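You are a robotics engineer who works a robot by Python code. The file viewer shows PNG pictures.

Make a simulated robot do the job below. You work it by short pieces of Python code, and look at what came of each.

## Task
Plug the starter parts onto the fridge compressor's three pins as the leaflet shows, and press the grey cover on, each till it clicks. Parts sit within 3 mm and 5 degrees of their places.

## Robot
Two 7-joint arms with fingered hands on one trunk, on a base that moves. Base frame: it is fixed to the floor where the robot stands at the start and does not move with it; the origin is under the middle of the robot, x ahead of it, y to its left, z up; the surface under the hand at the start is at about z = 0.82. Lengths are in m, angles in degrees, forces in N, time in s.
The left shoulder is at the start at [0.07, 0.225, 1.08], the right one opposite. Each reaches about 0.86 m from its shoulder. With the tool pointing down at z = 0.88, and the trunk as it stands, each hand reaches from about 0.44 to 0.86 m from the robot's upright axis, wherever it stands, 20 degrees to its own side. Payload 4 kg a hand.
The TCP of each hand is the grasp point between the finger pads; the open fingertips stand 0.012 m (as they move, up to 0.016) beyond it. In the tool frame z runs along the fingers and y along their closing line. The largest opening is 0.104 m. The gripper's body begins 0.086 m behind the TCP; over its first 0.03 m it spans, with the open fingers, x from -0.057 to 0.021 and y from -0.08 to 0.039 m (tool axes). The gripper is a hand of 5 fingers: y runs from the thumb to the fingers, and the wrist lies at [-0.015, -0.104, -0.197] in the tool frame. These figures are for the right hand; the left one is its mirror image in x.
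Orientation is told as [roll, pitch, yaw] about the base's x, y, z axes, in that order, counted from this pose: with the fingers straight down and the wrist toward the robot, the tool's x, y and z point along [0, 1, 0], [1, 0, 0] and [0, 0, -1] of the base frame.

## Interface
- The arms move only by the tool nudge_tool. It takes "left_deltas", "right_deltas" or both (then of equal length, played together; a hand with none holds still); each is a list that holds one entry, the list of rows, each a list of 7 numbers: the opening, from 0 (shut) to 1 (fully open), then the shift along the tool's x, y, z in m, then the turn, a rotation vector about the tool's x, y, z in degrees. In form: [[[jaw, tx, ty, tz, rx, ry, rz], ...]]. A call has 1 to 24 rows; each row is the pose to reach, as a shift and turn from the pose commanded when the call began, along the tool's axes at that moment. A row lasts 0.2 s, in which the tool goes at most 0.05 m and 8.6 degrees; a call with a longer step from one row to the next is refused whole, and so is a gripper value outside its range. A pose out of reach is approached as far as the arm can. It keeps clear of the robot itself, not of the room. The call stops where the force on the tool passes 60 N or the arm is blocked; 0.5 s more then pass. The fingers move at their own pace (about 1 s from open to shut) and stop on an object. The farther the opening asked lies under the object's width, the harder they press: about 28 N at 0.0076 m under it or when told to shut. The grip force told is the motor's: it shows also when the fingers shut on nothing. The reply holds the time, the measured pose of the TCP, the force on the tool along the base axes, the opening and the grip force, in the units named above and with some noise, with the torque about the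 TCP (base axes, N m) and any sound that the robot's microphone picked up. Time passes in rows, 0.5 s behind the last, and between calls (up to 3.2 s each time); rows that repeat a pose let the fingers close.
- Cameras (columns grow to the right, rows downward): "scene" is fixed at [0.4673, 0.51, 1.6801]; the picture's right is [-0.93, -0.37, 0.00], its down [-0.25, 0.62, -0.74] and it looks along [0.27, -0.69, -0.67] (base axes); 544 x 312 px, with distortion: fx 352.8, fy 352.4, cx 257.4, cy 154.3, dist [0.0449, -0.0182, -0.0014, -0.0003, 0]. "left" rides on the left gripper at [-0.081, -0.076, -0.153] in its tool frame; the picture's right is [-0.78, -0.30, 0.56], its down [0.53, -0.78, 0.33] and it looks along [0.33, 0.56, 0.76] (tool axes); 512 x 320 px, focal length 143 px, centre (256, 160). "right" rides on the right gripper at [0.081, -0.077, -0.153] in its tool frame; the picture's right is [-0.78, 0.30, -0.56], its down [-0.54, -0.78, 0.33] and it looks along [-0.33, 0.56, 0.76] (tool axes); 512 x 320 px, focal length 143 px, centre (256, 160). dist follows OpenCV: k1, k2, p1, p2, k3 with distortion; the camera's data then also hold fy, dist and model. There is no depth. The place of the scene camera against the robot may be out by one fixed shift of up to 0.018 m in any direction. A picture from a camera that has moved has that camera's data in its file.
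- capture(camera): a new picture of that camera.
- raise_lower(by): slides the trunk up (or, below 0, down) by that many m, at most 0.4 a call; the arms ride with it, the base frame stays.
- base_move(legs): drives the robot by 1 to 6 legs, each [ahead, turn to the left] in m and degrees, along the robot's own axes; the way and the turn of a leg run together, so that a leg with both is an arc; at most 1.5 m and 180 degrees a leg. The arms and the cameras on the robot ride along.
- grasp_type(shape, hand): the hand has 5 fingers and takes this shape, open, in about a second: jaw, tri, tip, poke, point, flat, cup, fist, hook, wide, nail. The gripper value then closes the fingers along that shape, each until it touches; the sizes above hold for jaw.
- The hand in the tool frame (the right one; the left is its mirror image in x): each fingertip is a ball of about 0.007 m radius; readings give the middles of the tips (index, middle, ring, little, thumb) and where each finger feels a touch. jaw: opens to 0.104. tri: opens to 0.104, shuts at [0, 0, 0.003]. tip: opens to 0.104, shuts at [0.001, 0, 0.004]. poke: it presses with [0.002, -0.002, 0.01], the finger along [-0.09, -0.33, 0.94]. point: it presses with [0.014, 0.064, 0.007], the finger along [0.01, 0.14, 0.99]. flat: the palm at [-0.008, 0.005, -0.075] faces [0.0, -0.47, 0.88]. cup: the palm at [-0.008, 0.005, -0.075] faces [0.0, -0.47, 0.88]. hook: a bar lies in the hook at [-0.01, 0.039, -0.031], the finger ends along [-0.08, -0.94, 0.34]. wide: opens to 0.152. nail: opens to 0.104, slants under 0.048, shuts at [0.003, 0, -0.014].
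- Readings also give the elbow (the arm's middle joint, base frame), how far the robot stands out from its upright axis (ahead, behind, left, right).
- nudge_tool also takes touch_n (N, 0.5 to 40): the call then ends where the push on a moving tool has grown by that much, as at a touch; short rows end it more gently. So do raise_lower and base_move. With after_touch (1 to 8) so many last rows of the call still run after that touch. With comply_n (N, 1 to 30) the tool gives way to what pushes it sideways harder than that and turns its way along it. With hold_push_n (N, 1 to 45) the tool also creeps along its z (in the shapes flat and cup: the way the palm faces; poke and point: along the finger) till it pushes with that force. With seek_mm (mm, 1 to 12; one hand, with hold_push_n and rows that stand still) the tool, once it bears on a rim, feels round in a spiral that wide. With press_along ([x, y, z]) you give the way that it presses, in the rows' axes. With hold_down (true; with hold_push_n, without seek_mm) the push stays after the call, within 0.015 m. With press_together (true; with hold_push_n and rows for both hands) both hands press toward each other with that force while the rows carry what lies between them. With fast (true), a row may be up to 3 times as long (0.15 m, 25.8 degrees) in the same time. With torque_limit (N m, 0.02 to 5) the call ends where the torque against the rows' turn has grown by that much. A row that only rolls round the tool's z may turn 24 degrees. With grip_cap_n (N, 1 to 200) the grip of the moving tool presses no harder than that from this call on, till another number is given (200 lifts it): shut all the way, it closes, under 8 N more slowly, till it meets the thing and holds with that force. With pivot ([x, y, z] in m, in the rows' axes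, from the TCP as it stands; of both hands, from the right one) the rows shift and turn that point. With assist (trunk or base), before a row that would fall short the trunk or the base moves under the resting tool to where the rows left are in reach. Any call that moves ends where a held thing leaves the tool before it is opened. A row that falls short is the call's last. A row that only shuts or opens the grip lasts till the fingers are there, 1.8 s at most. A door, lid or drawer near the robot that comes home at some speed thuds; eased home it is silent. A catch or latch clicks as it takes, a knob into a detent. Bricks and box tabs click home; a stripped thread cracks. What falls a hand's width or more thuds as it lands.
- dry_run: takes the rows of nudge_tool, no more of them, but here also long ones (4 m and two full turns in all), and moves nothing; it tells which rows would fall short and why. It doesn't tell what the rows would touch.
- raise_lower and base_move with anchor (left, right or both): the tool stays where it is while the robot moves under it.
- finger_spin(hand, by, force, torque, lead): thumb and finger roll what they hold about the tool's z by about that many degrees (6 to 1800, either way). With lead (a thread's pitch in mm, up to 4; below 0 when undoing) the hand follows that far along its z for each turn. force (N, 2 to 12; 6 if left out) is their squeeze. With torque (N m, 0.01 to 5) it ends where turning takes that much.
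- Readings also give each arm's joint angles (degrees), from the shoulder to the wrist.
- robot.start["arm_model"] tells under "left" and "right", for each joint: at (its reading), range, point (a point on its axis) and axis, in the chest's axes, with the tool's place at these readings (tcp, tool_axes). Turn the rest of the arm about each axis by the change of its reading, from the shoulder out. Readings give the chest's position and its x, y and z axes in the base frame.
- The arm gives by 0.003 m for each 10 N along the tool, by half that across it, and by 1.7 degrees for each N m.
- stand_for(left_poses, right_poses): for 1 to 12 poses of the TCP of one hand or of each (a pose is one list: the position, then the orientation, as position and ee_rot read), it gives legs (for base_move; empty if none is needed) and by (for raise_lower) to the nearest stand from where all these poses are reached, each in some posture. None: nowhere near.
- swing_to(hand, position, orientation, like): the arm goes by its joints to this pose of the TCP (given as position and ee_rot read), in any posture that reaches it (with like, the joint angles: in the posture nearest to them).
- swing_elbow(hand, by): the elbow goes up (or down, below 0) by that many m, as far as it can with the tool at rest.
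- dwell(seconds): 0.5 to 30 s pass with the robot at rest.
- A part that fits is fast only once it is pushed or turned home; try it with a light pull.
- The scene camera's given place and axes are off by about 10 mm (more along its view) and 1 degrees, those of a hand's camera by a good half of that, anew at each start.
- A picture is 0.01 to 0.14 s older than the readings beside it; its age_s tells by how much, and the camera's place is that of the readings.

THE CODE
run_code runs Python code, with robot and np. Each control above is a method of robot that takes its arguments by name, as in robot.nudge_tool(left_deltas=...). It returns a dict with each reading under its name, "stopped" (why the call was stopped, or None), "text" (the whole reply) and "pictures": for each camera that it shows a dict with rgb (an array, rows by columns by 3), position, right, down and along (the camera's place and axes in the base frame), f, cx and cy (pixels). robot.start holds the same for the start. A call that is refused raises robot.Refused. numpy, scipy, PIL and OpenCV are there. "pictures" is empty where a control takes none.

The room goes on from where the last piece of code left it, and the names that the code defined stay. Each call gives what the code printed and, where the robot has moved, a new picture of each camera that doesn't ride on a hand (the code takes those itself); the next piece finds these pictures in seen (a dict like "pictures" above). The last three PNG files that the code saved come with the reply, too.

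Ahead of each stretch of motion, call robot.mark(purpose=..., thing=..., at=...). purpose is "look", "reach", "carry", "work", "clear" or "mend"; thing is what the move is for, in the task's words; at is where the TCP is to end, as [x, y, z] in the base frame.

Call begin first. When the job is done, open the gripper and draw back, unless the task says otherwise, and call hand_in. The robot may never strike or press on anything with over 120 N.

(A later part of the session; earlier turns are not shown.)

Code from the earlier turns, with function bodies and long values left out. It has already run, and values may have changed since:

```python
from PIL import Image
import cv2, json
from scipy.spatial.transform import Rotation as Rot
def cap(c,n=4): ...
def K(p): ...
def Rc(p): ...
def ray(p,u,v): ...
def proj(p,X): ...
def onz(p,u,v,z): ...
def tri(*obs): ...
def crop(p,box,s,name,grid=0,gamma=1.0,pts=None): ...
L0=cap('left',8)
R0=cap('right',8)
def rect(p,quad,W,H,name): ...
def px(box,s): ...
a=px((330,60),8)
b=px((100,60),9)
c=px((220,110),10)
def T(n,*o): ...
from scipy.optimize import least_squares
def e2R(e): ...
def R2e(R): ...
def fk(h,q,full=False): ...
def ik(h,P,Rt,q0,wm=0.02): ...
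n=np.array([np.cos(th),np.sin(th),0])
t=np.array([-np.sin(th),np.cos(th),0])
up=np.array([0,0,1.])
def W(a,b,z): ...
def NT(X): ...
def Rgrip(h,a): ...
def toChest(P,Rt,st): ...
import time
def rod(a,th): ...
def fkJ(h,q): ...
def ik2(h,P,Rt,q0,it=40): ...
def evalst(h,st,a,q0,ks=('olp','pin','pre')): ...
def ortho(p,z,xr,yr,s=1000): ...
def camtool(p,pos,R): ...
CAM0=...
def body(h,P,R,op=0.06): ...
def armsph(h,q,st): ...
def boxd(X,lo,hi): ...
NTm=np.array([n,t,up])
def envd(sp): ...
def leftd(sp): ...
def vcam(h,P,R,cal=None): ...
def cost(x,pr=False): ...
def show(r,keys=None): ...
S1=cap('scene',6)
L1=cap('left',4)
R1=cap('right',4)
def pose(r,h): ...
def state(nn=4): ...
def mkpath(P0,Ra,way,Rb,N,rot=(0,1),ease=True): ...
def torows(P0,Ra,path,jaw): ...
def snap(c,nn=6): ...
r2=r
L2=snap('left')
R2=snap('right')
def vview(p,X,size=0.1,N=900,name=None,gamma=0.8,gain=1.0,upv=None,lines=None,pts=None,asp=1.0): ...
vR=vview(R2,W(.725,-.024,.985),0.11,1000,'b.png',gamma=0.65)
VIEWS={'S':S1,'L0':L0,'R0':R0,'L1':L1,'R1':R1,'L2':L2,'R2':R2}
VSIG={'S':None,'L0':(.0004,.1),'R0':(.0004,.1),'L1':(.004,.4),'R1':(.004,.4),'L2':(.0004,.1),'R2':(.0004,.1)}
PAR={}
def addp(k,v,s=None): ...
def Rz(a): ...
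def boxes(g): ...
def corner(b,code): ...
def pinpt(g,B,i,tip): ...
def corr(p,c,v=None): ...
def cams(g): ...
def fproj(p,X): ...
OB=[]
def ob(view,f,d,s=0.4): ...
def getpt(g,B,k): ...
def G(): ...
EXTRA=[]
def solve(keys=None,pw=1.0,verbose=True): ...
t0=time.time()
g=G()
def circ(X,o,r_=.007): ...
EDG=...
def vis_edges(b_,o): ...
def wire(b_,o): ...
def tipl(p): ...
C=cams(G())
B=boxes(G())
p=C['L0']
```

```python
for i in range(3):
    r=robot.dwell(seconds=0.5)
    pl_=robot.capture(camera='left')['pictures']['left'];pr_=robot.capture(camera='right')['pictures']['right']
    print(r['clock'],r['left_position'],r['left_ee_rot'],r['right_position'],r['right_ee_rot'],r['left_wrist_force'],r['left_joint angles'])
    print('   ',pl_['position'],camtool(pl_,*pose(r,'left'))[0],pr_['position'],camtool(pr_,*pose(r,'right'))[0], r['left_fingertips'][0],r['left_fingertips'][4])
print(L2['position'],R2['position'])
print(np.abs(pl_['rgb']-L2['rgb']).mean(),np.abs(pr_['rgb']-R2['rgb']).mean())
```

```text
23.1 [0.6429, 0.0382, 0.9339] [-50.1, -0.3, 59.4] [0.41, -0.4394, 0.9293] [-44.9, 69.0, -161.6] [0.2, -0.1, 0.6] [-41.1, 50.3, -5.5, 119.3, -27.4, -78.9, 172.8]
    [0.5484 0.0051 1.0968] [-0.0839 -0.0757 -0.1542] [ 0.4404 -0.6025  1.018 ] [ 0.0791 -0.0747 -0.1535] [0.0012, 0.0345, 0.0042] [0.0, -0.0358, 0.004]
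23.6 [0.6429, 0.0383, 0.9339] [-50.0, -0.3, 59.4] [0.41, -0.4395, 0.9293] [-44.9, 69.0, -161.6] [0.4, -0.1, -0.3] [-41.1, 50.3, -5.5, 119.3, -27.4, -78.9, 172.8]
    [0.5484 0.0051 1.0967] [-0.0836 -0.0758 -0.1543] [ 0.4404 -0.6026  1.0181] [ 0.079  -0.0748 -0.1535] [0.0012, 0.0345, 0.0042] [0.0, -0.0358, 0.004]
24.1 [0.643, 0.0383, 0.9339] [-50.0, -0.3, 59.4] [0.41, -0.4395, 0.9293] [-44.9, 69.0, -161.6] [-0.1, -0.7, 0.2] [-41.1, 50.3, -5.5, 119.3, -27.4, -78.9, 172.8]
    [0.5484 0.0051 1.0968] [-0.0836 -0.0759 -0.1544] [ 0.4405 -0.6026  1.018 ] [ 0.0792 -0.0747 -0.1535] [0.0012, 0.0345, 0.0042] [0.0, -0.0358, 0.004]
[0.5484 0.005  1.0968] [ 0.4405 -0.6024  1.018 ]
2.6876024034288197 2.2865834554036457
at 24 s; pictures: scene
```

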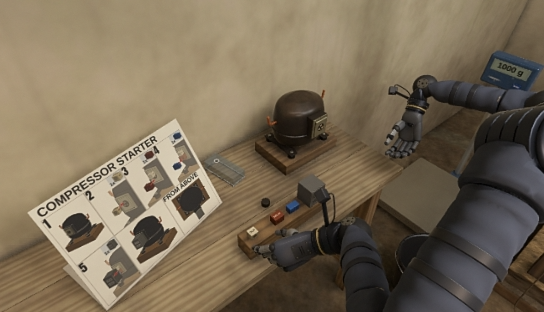

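```python
PCN={'L':np.array([-.081,-.076,-.153]),'R':np.array([.081,-.077,-.153])}
RCT={'L':(CAM0['left'][1]+camtool(L2,L2['P'],L2['R'])[1])/2,'R':(CAM0['right'][1]+camtool(R2,R2['P'],R2['R'])[1])/2}
RCT={k:Rot.from_matrix(v).as_matrix() for k,v in RCT.items()}
def toolpose(p,h):   # from the uncorrected camera data
    R=RCT[h].T@Rc(p);R=R.T;return p['position']-R@PCN[h],R
TIPOB=[]
p=C['L2'];v=vview(p,p['P']+W(.01,0,0),0.13,1100);TIPOB+=[('L2',0,v['back'](322,419))]
p=C['R2'];v=vview(p,p['P'],0.11,800);TIPOB+=[('R2',0,v['back'](357,524)),('R2',1,v['back'](271,467)),('R2',2,v['back'](176,414))]
p=C['L0'];v=vview(p,p['P'],0.17,1000,upv=np.array([1.,0,0]));TIPOB+=[('L0',0,v['back'](540,225)),('L0',1,v['back'](463,251)),('L0',2,v['back'](381,263))]
def tipres(g,B,C):
    o=[]
    for k,i,uv in TIPOB:
        P,R=toolpose(VIEWS[k],k[0]);c_=corr(VIEWS[k],g['c'+k[0]]);o.append((fproj(c_,P+R@VIEWS[k]['tips'][i])[0]-uv)/0.5)
    return np.concatenate(o)
EXTRA[:]=[tipres]
OB[:]=[o for o in OB if (o[0],o[1]) not in [('R2','cov.tnl'),('S','strip.tnr'),('R2','boss.bnr')]]
solve();g=G();B=boxes(g);C=cams(g);print(tipres(g,B,C)*.5)
for k in ['L0','L2','R0','R2']: print(k,NT(toolpose(VIEWS[k],k[0])[0]-VIEWS[k]['P']))
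def tipl(k,p=None):
    P,R=toolpose(VIEWS[k],k[0]);p=p or C[k];return [circ(P+R@x,p['position']) for x in VIEWS[k]['tips']]
p=C['L2'];vview(p,p['P']+W(.01,0,0),0.13,1000,'a.png',lines=tipl('L2')+wire(B['olp'],p['position']))
p=C['R2'];vview(p,L2['P'],0.15,700,'b.png',lines=tipl('L2',p),gamma=0.6)
vview(p,B['boss'][0],0.09,1000,'c.png',lines=wire(B['boss'],p['position'])+wire(B['plate'],p['position'])+[np.array([pinpt(g,B,i,0),pinpt(g,B,i,1)]) for i in 'tlr'],gamma=0.6)
```

```text
cL [ 0.0025  0.0002  0.0096 -0.2899 -0.9677 -0.4329 -0.1314 -0.1472  0.0168] +- [0.0007 0.0007 0.0012 0.1585 0.1409 0.1138 0.3251 0.3249 0.1923]
cR [ 0.0014 -0.0056  0.0015 -0.1711 -0.4491 -0.3279 -0.0273 -0.0322  0.0064] +- [0.0007 0.0007 0.0011 0.1495 0.1431 0.1211 0.353  0.3441 0.1906]
cS [-0.0098  0.0052 -0.0029 -0.1024  0.2905  0.1143 -0.0038 -0.0377 -0.0449] +- [0.0034 0.0035 0.0029 0.2027 0.1843 0.1259 0.4909 0.4959 0.4952]
vL0 [-0.     -0.     -0.      0.066   0.0002  0.0006] +- [0.0004 0.0004 0.0004 0.0862 0.0844 0.0848]
vR0 [ 0.     -0.0002 -0.      0.0193  0.0451  0.0817] +- [0.0004 0.0004 0.0004 0.0893 0.0861 0.0887]
vL1 [-0.001  -0.0022 -0.0004 -0.0578 -0.2056 -0.146 ] +- [0.003  0.003  0.0022 0.2337 0.2462 0.1801]
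vR1 [-0.0014  0.0015  0.001  -0.0584 -0.1143  0.1659] +- [0.0023 0.0025 0.0026 0.3164 0.2797 0.2062]
vL2 [-0.0001  0.0002 -0.0001 -0.0714 -0.0544 -0.0001] +- [0.0004 0.0004 0.0004 0.0873 0.0834 0.0864]
vR2 [ 0.0001  0.      0.0001 -0.0373  0.0584  0.0026] +- [0.0004 0.0004 0.0004 0.0914 0.0919 0.0875]
zt [0.8202] +- [0.0011]
strip [0.6042 0.2454 1.3914 0.0579 0.2795 0.0538] +- [0.0006 0.0008 0.163  0.0006 0.001  0.0008]
olp [0.6024 0.3561 0.9514 0.0217 0.0239 0.0189] +- [0.0007 0.0008 0.7576 0.0004 0.0004 0.0006]
rel [0.6012 0.2702 0.7062 0.0228 0.0331 0.023 ] +- [0.0006 0.0007 0.457  0.0004 0.0003 0.0005]
blu [ 0.604   0.2105 -1.5554  0.0187  0.0351  0.0207] +- [0.0006 0.0007 0.5087 0.0004 0.0003 0.0005]
cov [0.6045 0.1398 1.5198 0.0532 0.0557 0.0648] +- [0.0006 0.0006 0.339  0.0005 0.0006 0.0006]
board [ 0.8438 -0.025   1.3094  0.1676  0.2507  0.0412] +- [0.0011 0.0008 0.1564 0.0013 0.001  0.0007]
plate [-0.096  -0.0002  0.9785  0.0639  0.0716  0.0022] +- [0.0009 0.0008 0.0009 0.0018 0.0007 0.0006]
boss [0.0056 0.0498 0.056 ] +- [0.0004 0.0019 0.0008]
pins [ 0.0075  0.0095 -0.0008] +- [0.0003 0.0004 0.0004]
leaftr [ 0.9955 -0.1497  1.0824] +- [0.0022 0.0012 0.0012]
leafbl [0.9561 0.2959 0.8236] +- [0.0023 0.0017 0.0023]
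tabF [ 0.748  -0.7195  0.8084] +- [0.0052 0.0029 0.005 ]
tabR [ 0.3366 -0.49    0.8152] +- [0.001  0.0012 0.0015]
tabL [1.1207 0.9145 0.822 ] +- [0.017  0.0298 0.0075]
leaftl [1.1013 0.258  1.0851] +- [0.0028 0.0015 0.0017]
boltr [ 0.6264 -0.4903  0.8835] +- [0.0012 0.0009 0.0012]
boltl [ 0.7027 -0.3527  0.8835] +- [0.0016 0.002  0.0027]
leafbr [ 0.8515 -0.1118  0.8206] +- [0.0015 0.0009 0.0017]
rms 0.6573658006587623
[-0.4715  0.2453  0.0258 -0.0458 -0.19   -0.3086  0.1134 -0.3405  0.6098 -0.1438  0.4479 -0.0393  0.1065 -0.0496]
L0 [ 0.0001 -0.0014 -0.0008]
L2 [ 0.0007 -0.0001  0.0028]
R0 [-0.0019 -0.0001 -0.0002]
R2 [-0.0022 -0.0011 -0.0016]
at 24 s; pictures: a.png, b.png, c.png
```

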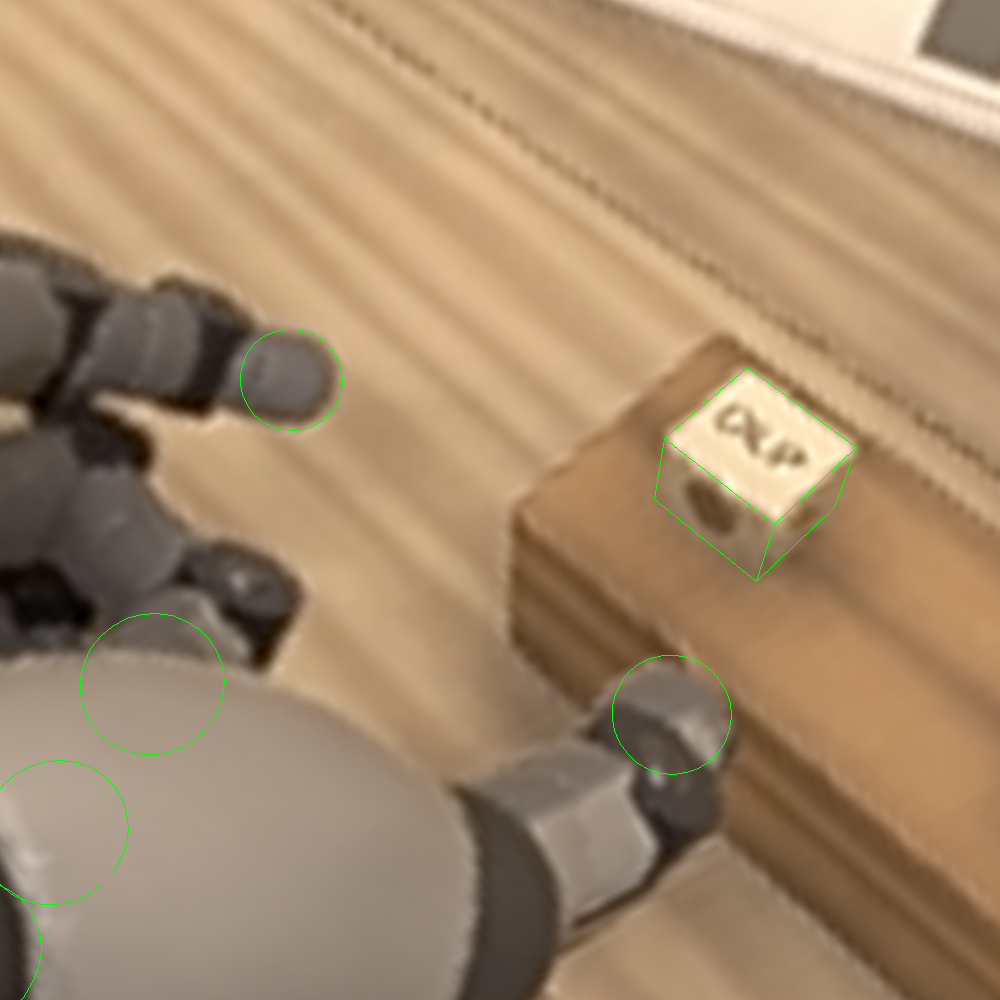

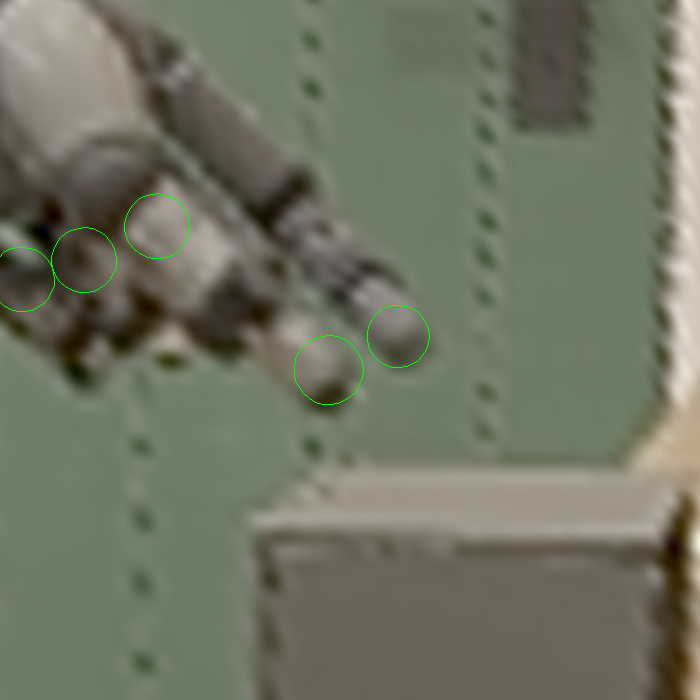

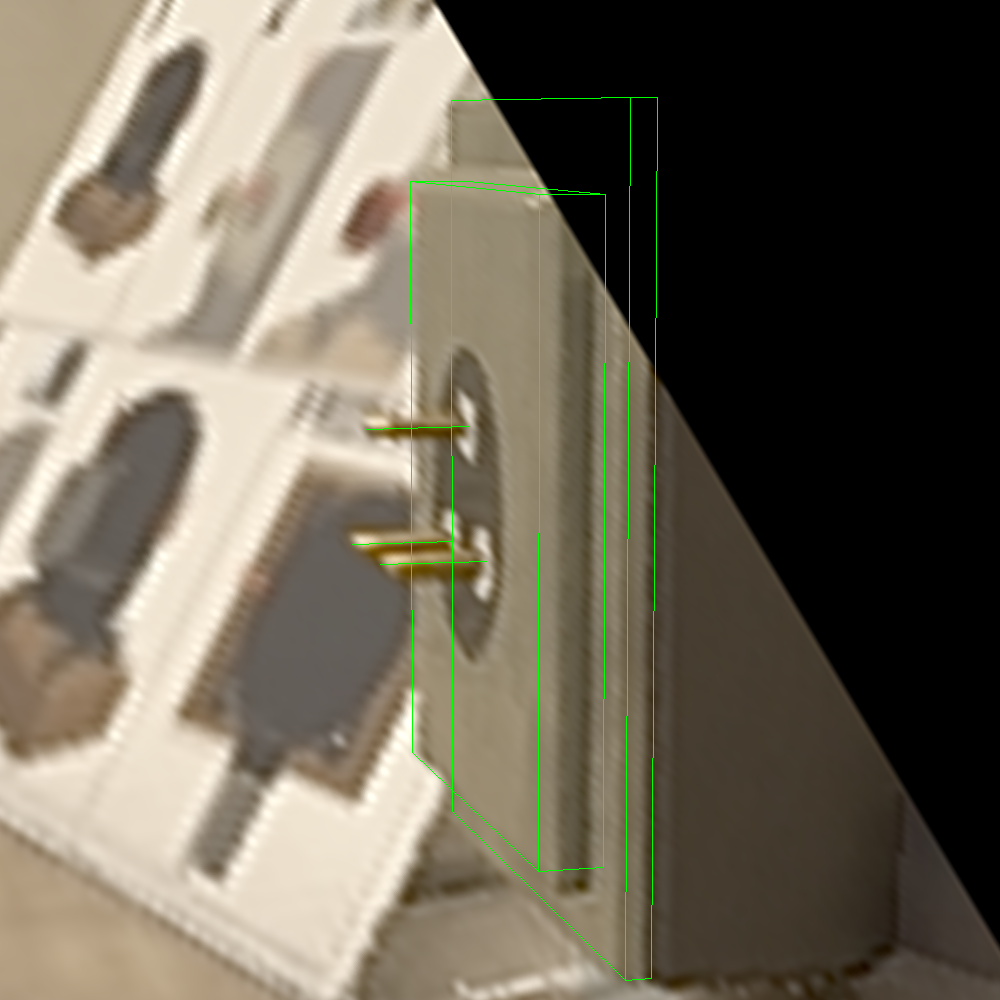

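```python
YAW=1.31
def Rg(yaw=YAW,a_=40): return Rz(yaw)@Rgrip('left',a_)
N1=Rz(YAW)@n;T1=Rz(YAW)@t
def here():
    p=robot.capture(camera='left')['pictures']['left'];return toolpose(p,'L')
KEYS=['clock','left_p','left_ee','left_w','left_t','left_o','left_g','left_f','left_j','sound','heard','click','touch','seek','felt','sank','went']
def brief(r):
    for l in r['text'].split('\n'):
        if not(l.startswith(('right','trunk','robot x','stands','chest','left joints','left_elbow','left_shape'))): print(l)
    print('stopped:',r['stopped'])
def go(way,R1,N,jaw,dry=False,rot=(0,1),ease=True,tail=0,**kw):
    P0,Ra=here();pth=mkpath(P0,Ra,way,R1,N,rot=rot,ease=ease);pth+=[pth[-1]]*tail
    rows=torows(P0,Ra,pth,jaw)
    if dry: print(robot.dry_run(left_deltas=rows)['text']);return
    r=robot.nudge_tool(left_deltas=rows,**kw);brief(r);return r
def look(name,r,cams_='LR',sig=(.0004,.1)):
    for h in cams_:
        side={'L':'left','R':'right'}[h];p=snap(side,6);p['tips']=np.array(r[side+'_fingertips']);p['P'],p['R']=pose(r,side)
        SH[h+name]=p
    P,R=toolpose(SH['L'+name],'L') if 'L' in cams_ else here();print('true TCP',NT(P),R2e(R))
SH={}
def cc(k): return corr(SH[k],G()['c'+k[0]])
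def tips_l(k,p):
    P,R=toolpose(SH[k],'L');return [circ(P+R@SH[k]['tips'][i],p['position']) for i in (0,4)]
PINCH=np.array([0.0006,-0.0004,0.0045])
R_=Rg(1.0);c_=B['olp'][0]-0.002*N1;c_[2]=g['zt'][0]+g['strip'][5]+0.0105
Pg=c_-R_@PINCH;print(NT(Pg))
robot.mark(purpose='reach',thing='cream overload protector (OLP)',at=list(Pg))
r=go([Pg],R_,7,np.linspace(.55,.42,7),touch_n=None) if False else go([Pg],R_,7,np.linspace(.55,.42,7))
look('3',r)
p=cc('L3');vview(p,c_,0.09,1000,'a.png',lines=tips_l('L3',p)+wire(B['olp'],p['position']))
crop(SH['L3'],(0,0,512,320),3,'b.png')
```

```text
[0.5974 0.3564 0.8878]
clock: 26.4
left_position: [0.6948, 0.0033, 0.8863]
left_ee_rot: [-49.7, 0.3, 60.5]
left_wrist_force: [-0.6, -0.7, -0.1]
left_torque: [0.01, -0.03, 0.01]
left_opening: 0.0453
left_grasp_force: 0.1
left_fingertips: [[0.0001, 0.029, 0.0041], [0.0093, -0.0036, -0.0475], [0.0251, -0.0072, -0.056], [0.0368, -0.0085, -0.0623], [-0.0005, -0.0302, 0.003]]
left_joint angles: [-25.7, 30.7, 0.8, 103.4, -32.9, -65.8, 154.9]
stopped: None
true TCP [0.5961 0.3549 0.8876] [-49.6633   0.2348  60.5584]
at 26 s; pictures: scene, a.png, b.png
```

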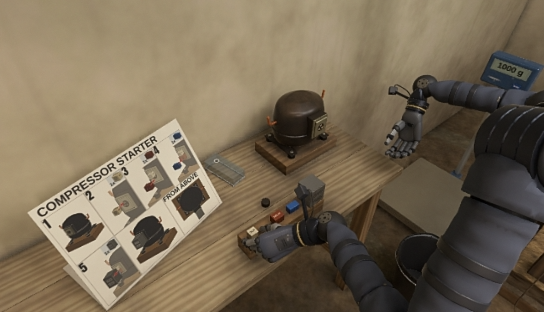

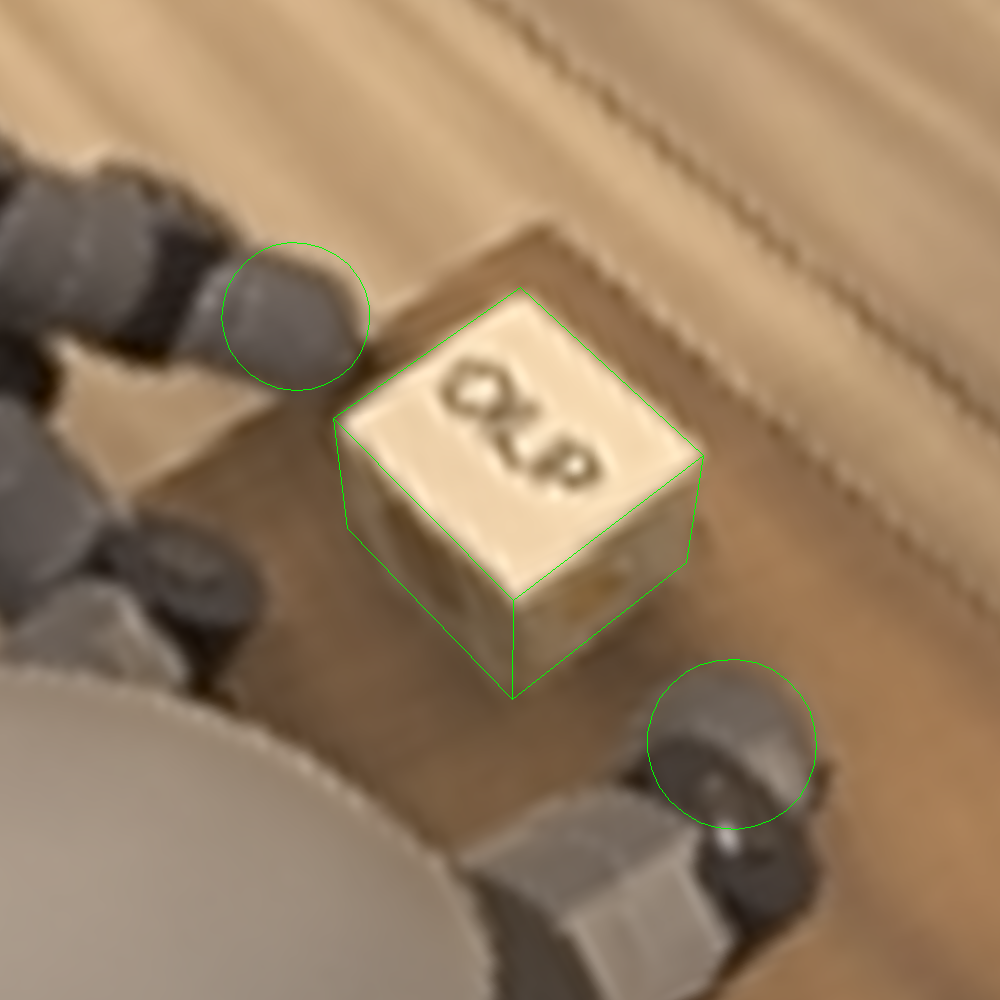

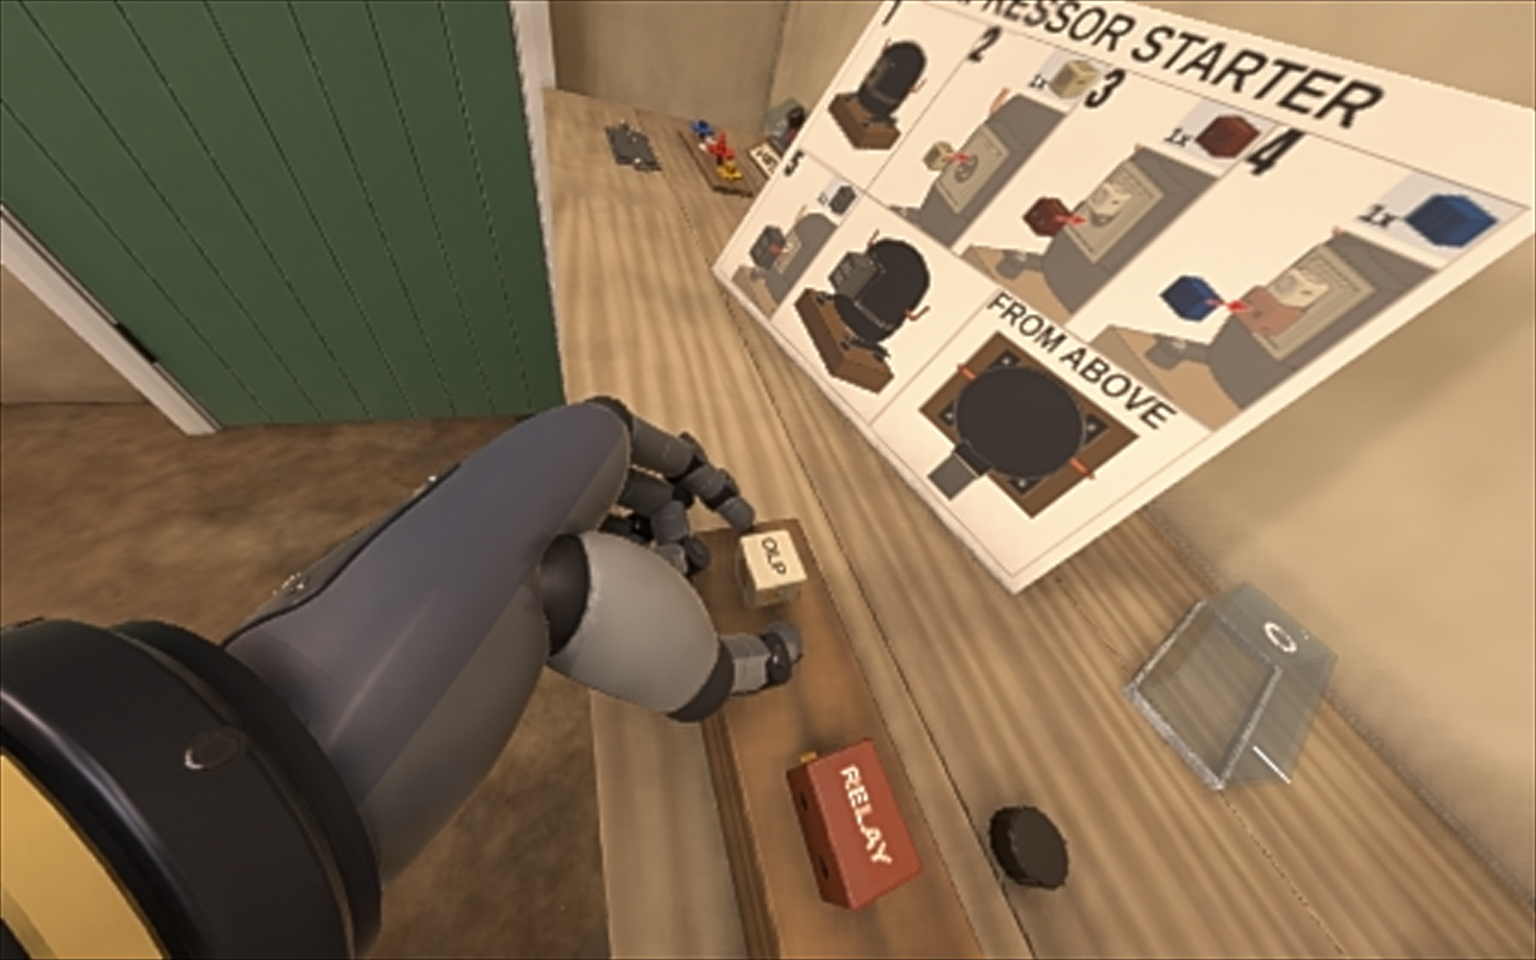

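```python
def leafview(p,u0,u1,v0,v1,Wd,name=None):
    g=G();tl,tr,bl,br=[g['leaf'+k] for k in('tl','tr','bl','br')]
    H=int(Wd*(v1-v0)/(u1-u0)*np.linalg.norm(bl-tl)/np.linalg.norm(tr-tl))
    U,V=np.meshgrid(np.linspace(u0,u1,Wd),np.linspace(v0,v1,H));U=U[...,None];V=V[...,None]
    X=(tl*(1-U)+tr*U)*(1-V)+(bl*(1-U)+br*U)*V
    uv=fproj(p,X.reshape(-1,3)).reshape(H,Wd,2).astype(np.float32)
    im=cv2.remap(p['rgb'].astype(np.float32),uv[...,0],uv[...,1],cv2.INTER_LANCZOS4)
    im=np.clip((im-60)*1.3,0,255).astype(np.uint8)
    if name: Image.fromarray(im).save(name)
    return im
leafview(cc('L3'),0.5,1.0,0.08,0.55,1800,'a.png');leafview(cc('L3'),0.25,0.52,0.08,0.55,900,'b.png')
p=cc('L3');vview(p,B['rel'][0],0.07,900,'c.png',lines=wire(B['rel'],p['position']),gamma=0.6)
```

```text
at 26 s; pictures: a.png, b.png, c.png
```

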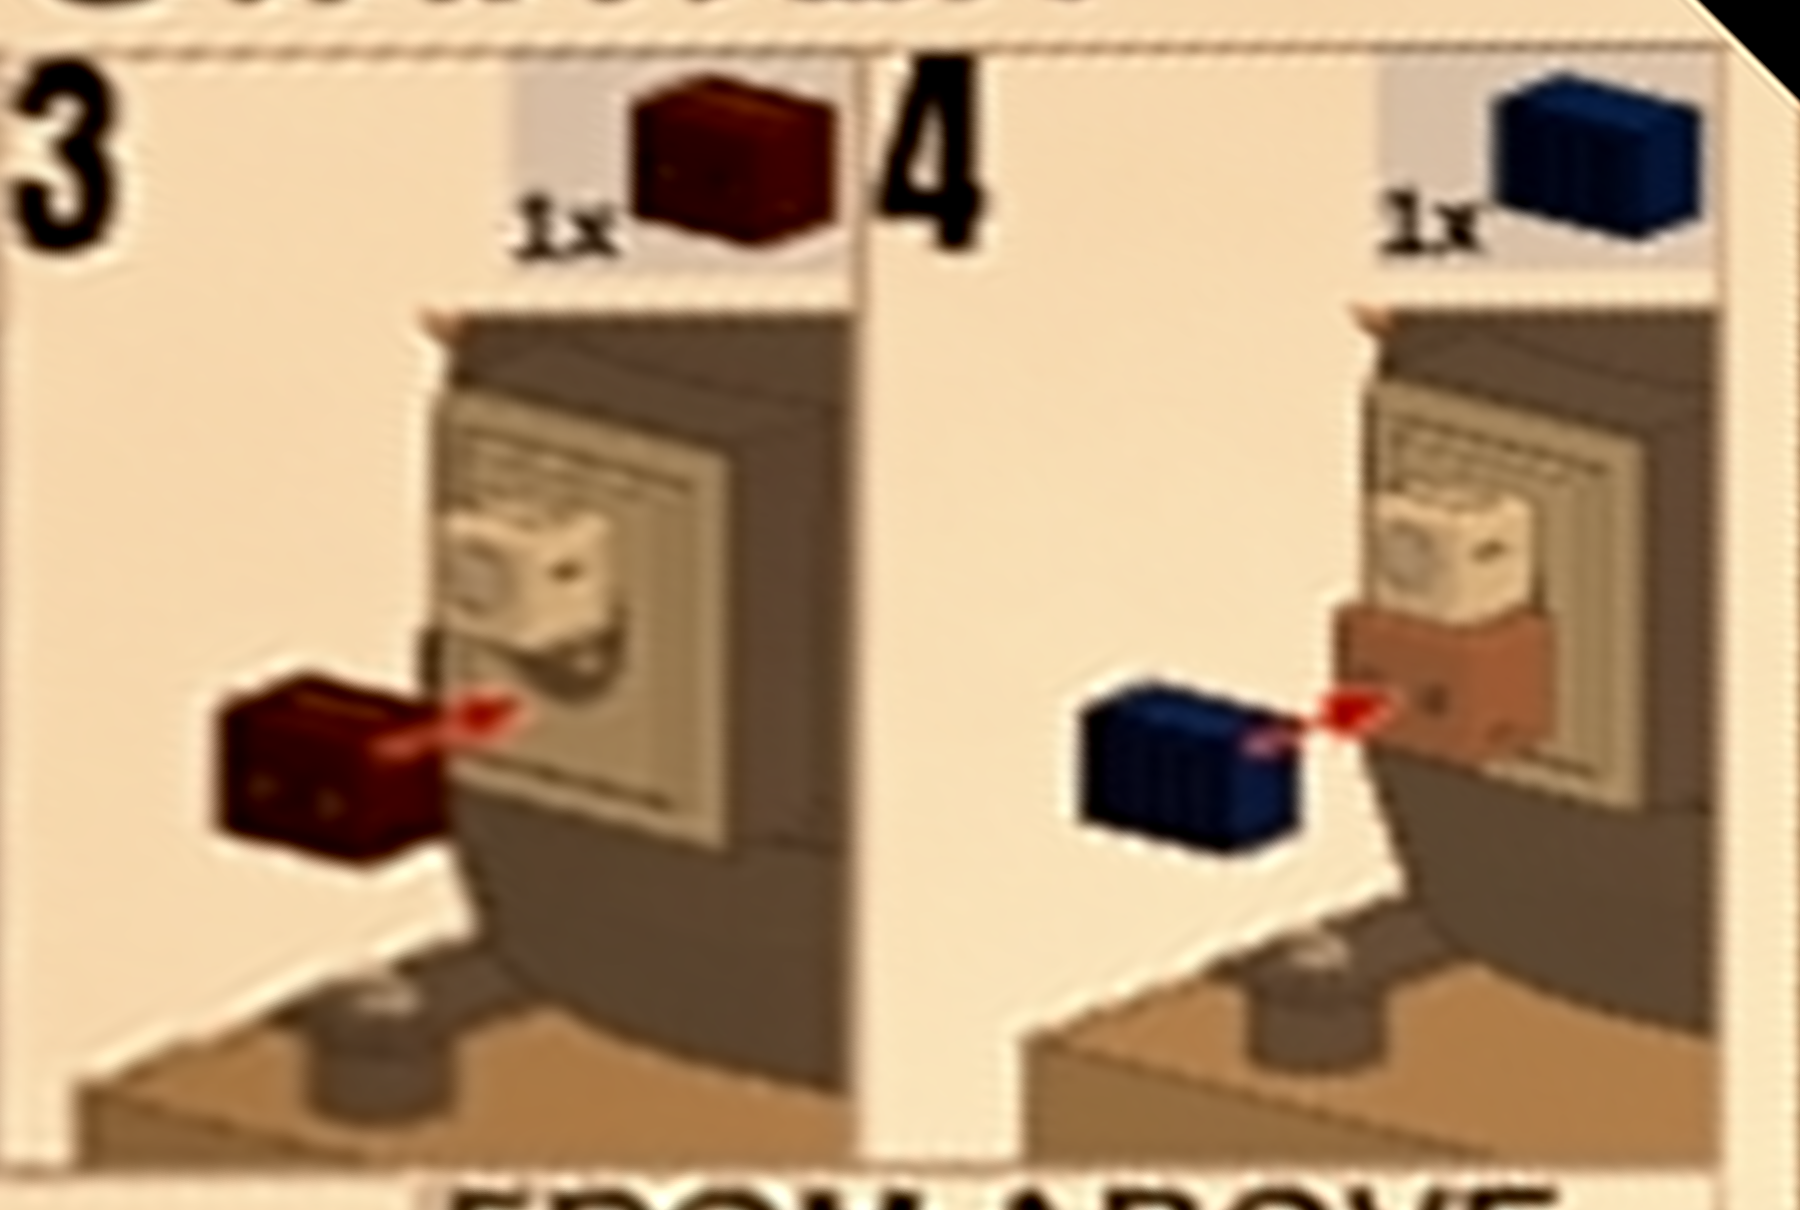

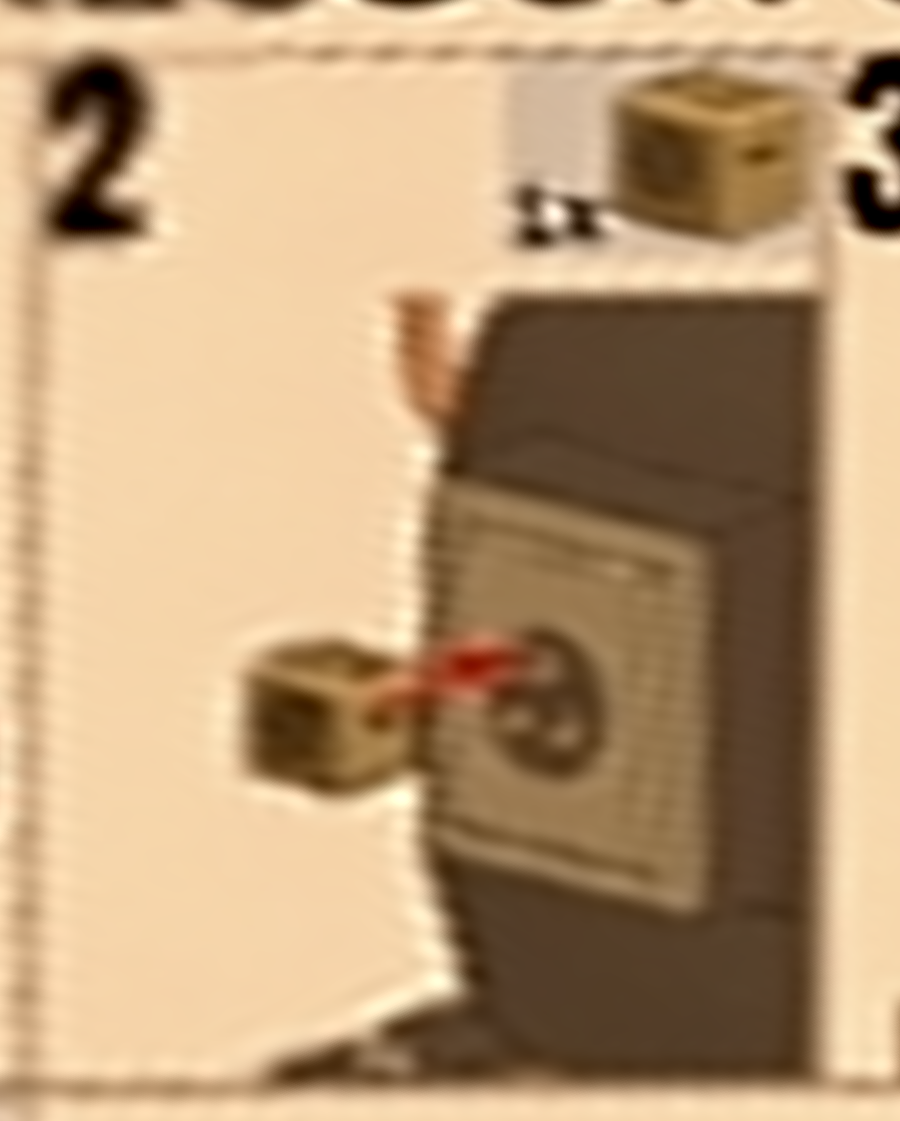

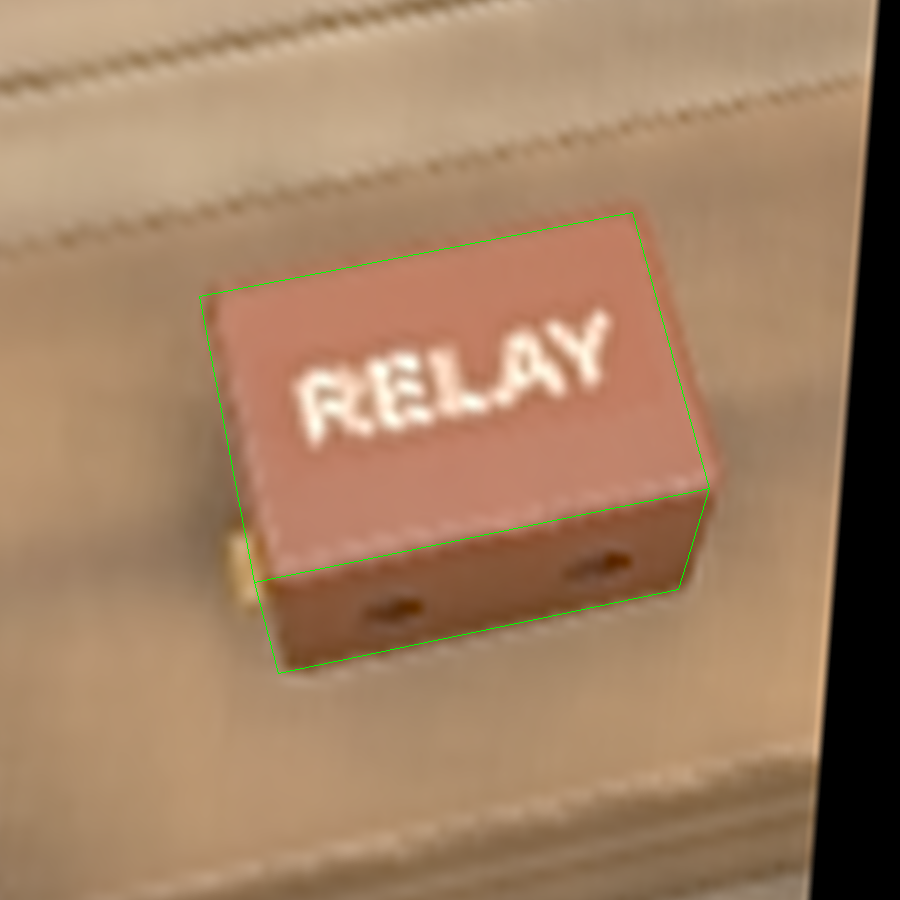

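```python
Pg2=Pg+0.0003*N1-0.0002*T1
r=go([Pg2],R_,2,[.36,.30,.15,0,0,0],tail=4)
look('4',r,'L')
p=cc('L4');vview(p,c_,0.09,1000,'a.png',lines=tips_l('L4',p)+wire(B['olp'],p['position']))
```

```text
clock: 28.7
left_position: [0.6964, 0.0042, 0.887]
left_ee_rot: [-50.1, -0.2, 60.5]
left_wrist_force: [-0.8, 0.4, -0.2]
left_mean force: [-0.18, -0.13, -0.46]
left_torque: [0.0, -0.01, -0.04]
left_opening: 0.0199
left_grasp_force: 28.5
left_fingertips: [[-0.0017, 0.0169, 0.003], [0.0094, -0.0035, -0.058], [0.0254, -0.0065, -0.0639], [0.0373, -0.0057, -0.0701], [0.0003, -0.0159, 0.0027]]
left_touch: [[-0.0013, 0.0122, 0.0029], -, -, -, [0.0002, -0.0107, 0.0019]]
left_joint angles: [-25.6, 27.8, 3.3, 102.9, -34.6, -63.7, 152.4]
stopped: None
true TCP [0.5969 0.3589 0.8865] [-49.986  -0.208  60.542]
at 29 s; pictures: scene, a.png
```

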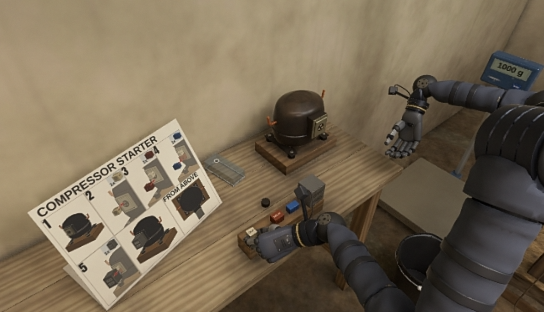

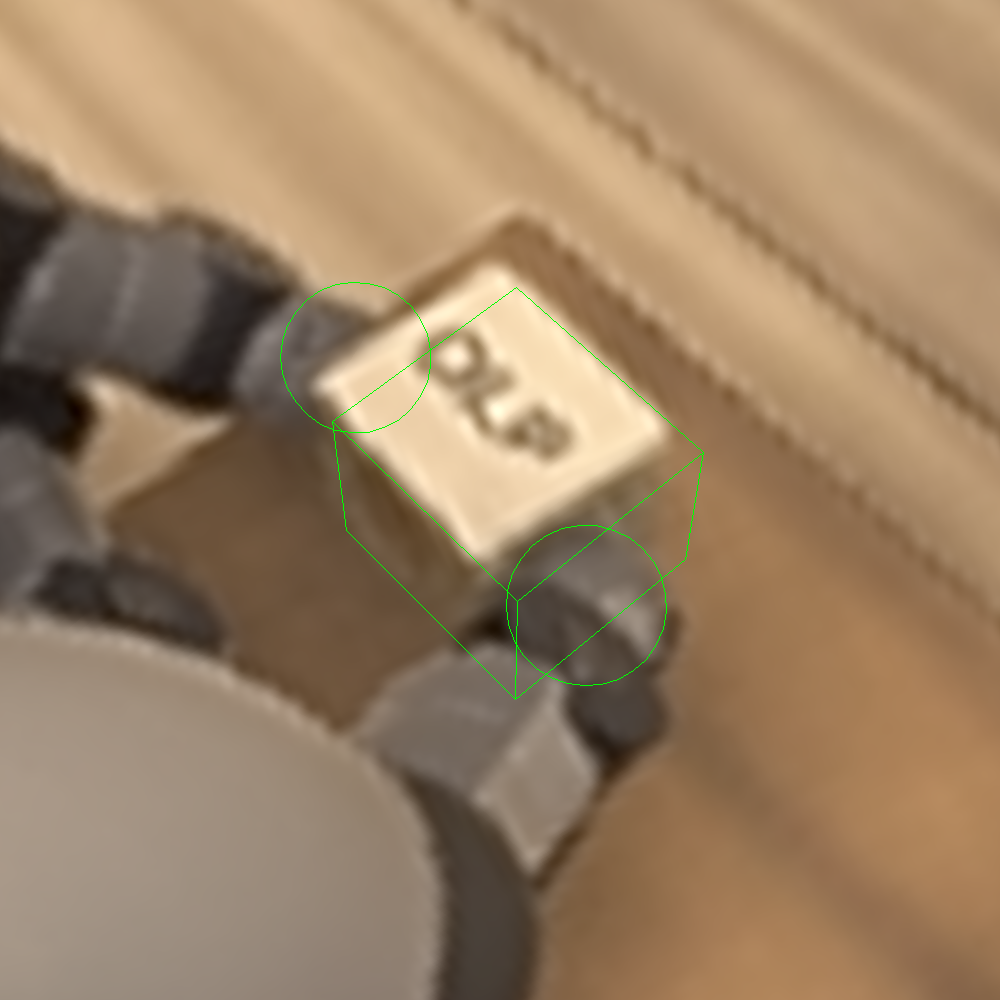

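```python
g=G();B=boxes(g)
def raycast(p,uv):
    # 3D points on known static surfaces: table, leaflet, strip, board
    o=p['position'];M=np.array([p['right'],p['down'],p['along']]);d=np.c_[(uv[:,0]-p['cx'])/p['f'],(uv[:,1]-p['cy'])/p['f'],np.ones(len(uv))]@M
    best=np.full(len(uv),np.inf);lab=np.zeros(len(uv),int)
    def upd(s,ok,l):
        m=ok&(s>0)&(s<best);best[m]=s[m];lab[m]=l
    s=(g['zt'][0]-o[2])/d[:,2];X=(o+d*s[:,None]);x=X@N1;y=X@T1
    upd(s,(x>0.535)&(x<0.96)&(y>-.25)&(y<1.3),1)
    tl,tr,bl=g['leaftl'],g['leaftr'],g['leafbl'];e1=tr-tl;e2=bl-tl;nn=np.cross(e1,e2);s=((tl-o)@nn)/(d@nn);X=o+d*s[:,None]-tl
    ab=np.linalg.lstsq(np.c_[e1,e2],X.T,rcond=None)[0];upd(s,(ab>0).all(0)&(ab<1).all(0),2)
    for i,k in enumerate(['strip','board','rel','blu','cov','plate','boss']):
        c,R,dd=B[k];ol=R.T@(o-c);dl=d@R;t1=(-dd/2-ol)/dl;t2=(dd/2-ol)/dl;tn=np.minimum(t1,t2).max(1);tf=np.maximum(t1,t2).min(1);upd(tn,tn<tf,3+i)
    return o+d*best[:,None],lab
HM=np.zeros((320,512),np.uint8);cv2.fillPoly(HM,[np.array([[0,195],[70,195],[145,145],[200,122],[245,135],[285,175],[285,225],[235,250],[185,240],[135,320],[0,320]])],1)
def gray(p): return np.clip(p['rgb'].mean(2),0,255).astype(np.uint8)
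pa,pb=cc('L3'),cc('L4')
pts=cv2.goodFeaturesToTrack(gray(pa),600,0.01,4,mask=1-HM)[:,0]
X,lab=raycast(pa,pts);ok=lab>0;pts=pts[ok];X=X[ok];lab=lab[ok]
q,st,err=cv2.calcOpticalFlowPyrLK(gray(pa),gray(pb),pts.reshape(-1,1,2),None,winSize=(11,11),maxLevel=2);q=q[:,0];ok=st[:,0]>0
Z9=np.zeros(9)
f=lambda v:(fproj(corr(pb,Z9,v),X[ok])-q[ok]).ravel()
s=least_squares(f,np.zeros(6),loss='cauchy',f_scale=0.15,x_scale=[.001]*3+[.1]*3)
print(ok.sum(),np.bincount(lab),NT(s.x[:3]),s.x[3:],np.median(np.abs(s.fun)),np.median(np.abs(f(np.zeros(6)))))
for k in ['L3','L4']:
    p=SH[k];P,R=toolpose(p,'L');print(k,NT(P-p['P']),Rot.from_matrix(R@p['R'].T).as_rotvec(degrees=True),p['age_s'],p['spread'])
```

```text
382 [  0  64 305   3   0  12] [-0.     -0.0014  0.0011] [ 0.0421 -0.0288 -0.0157] 0.0474102689739766 0.44035594732218897
L3 [-0.0009 -0.0006  0.0013] [ 0.0748 -0.0001  0.0582] 0.043 [0. 0. 0.]
L4 [-0.001   0.0018 -0.0005] [0.0631 0.0953 0.0424] 0.053 [0. 0. 0.]
at 29 s; pictures: none, as the robot has not moved
```

```python
def here():
    p=robot.capture(camera='left')['pictures']['left'];P,R=toolpose(p,'L');return P,R
P0,_=here()
way=[P0+W(-.002,0,.035),W(.585,.28,.98),W(.59,.11,1.0),W(.615,-.005,.995)]
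robot.mark(purpose='carry',thing='cream overload protector (OLP) to the top pin',at=list(B['boss'][0]+W(-.018,0,.014)))
go(way,Rg(-22),20,0,dry=True,rot=(0.3,1))
r=go(way,Rg(-22),20,0,rot=(0.3,1))
look('5',r)
P5,R5=toolpose(SH['L5'],'L')
p=cc('R5');vview(p,P5,0.06,900,'a.png',gamma=0.7)
crop(SH['L5'],(0,0,512,320),3,'b.png',gamma=0.8)
p=cc('L5');vview(p,B['boss'][0],0.11,1000,'c.png',gamma=0.7,lines=wire(B['plate'],p['position'])+[np.array([pinpt(g,B,i,0),pinpt(g,B,i,1)]) for i in 'tlr'])
```

```text
every row is in reach
left fingertips at the last pose, as now bent (base frame): [[0.543, -0.31, 0.995], [0.495, -0.28, 1.026], [0.483, -0.27, 1.018], [0.476, -0.26, 1.012], [0.516, -0.329, 0.995]]
clock: 33.2
left_position: [0.5271, -0.3178, 0.9972]
left_ee_rot: [-50.0, 0.0, 37.6]
left_wrist_force: [1.2, 0.3, -0.3]
left_torque: [-0.04, -0.04, -0.01]
left_opening: 0.0195
left_grasp_force: 28.1
left_fingertips: [[-0.0001, 0.0157, 0.0033], [0.0095, -0.0024, -0.0592], [0.0249, -0.0043, -0.0661], [0.037, -0.0051, -0.0696], [-0.0021, -0.0164, 0.0024]]
left_touch: [[0.0004, 0.0124, 0.0029], -, -, -, [-0.0006, -0.0109, 0.0014]]
left_joint angles: [4.2, 12.7, -37.1, 112.5, -44.9, -92.1, 133.8]
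stopped: None
true TCP [ 0.6153 -0.0059  0.9975] [-49.9945   0.0364  37.5611]
at 33 s; pictures: scene, a.png, b.png, c.png
```

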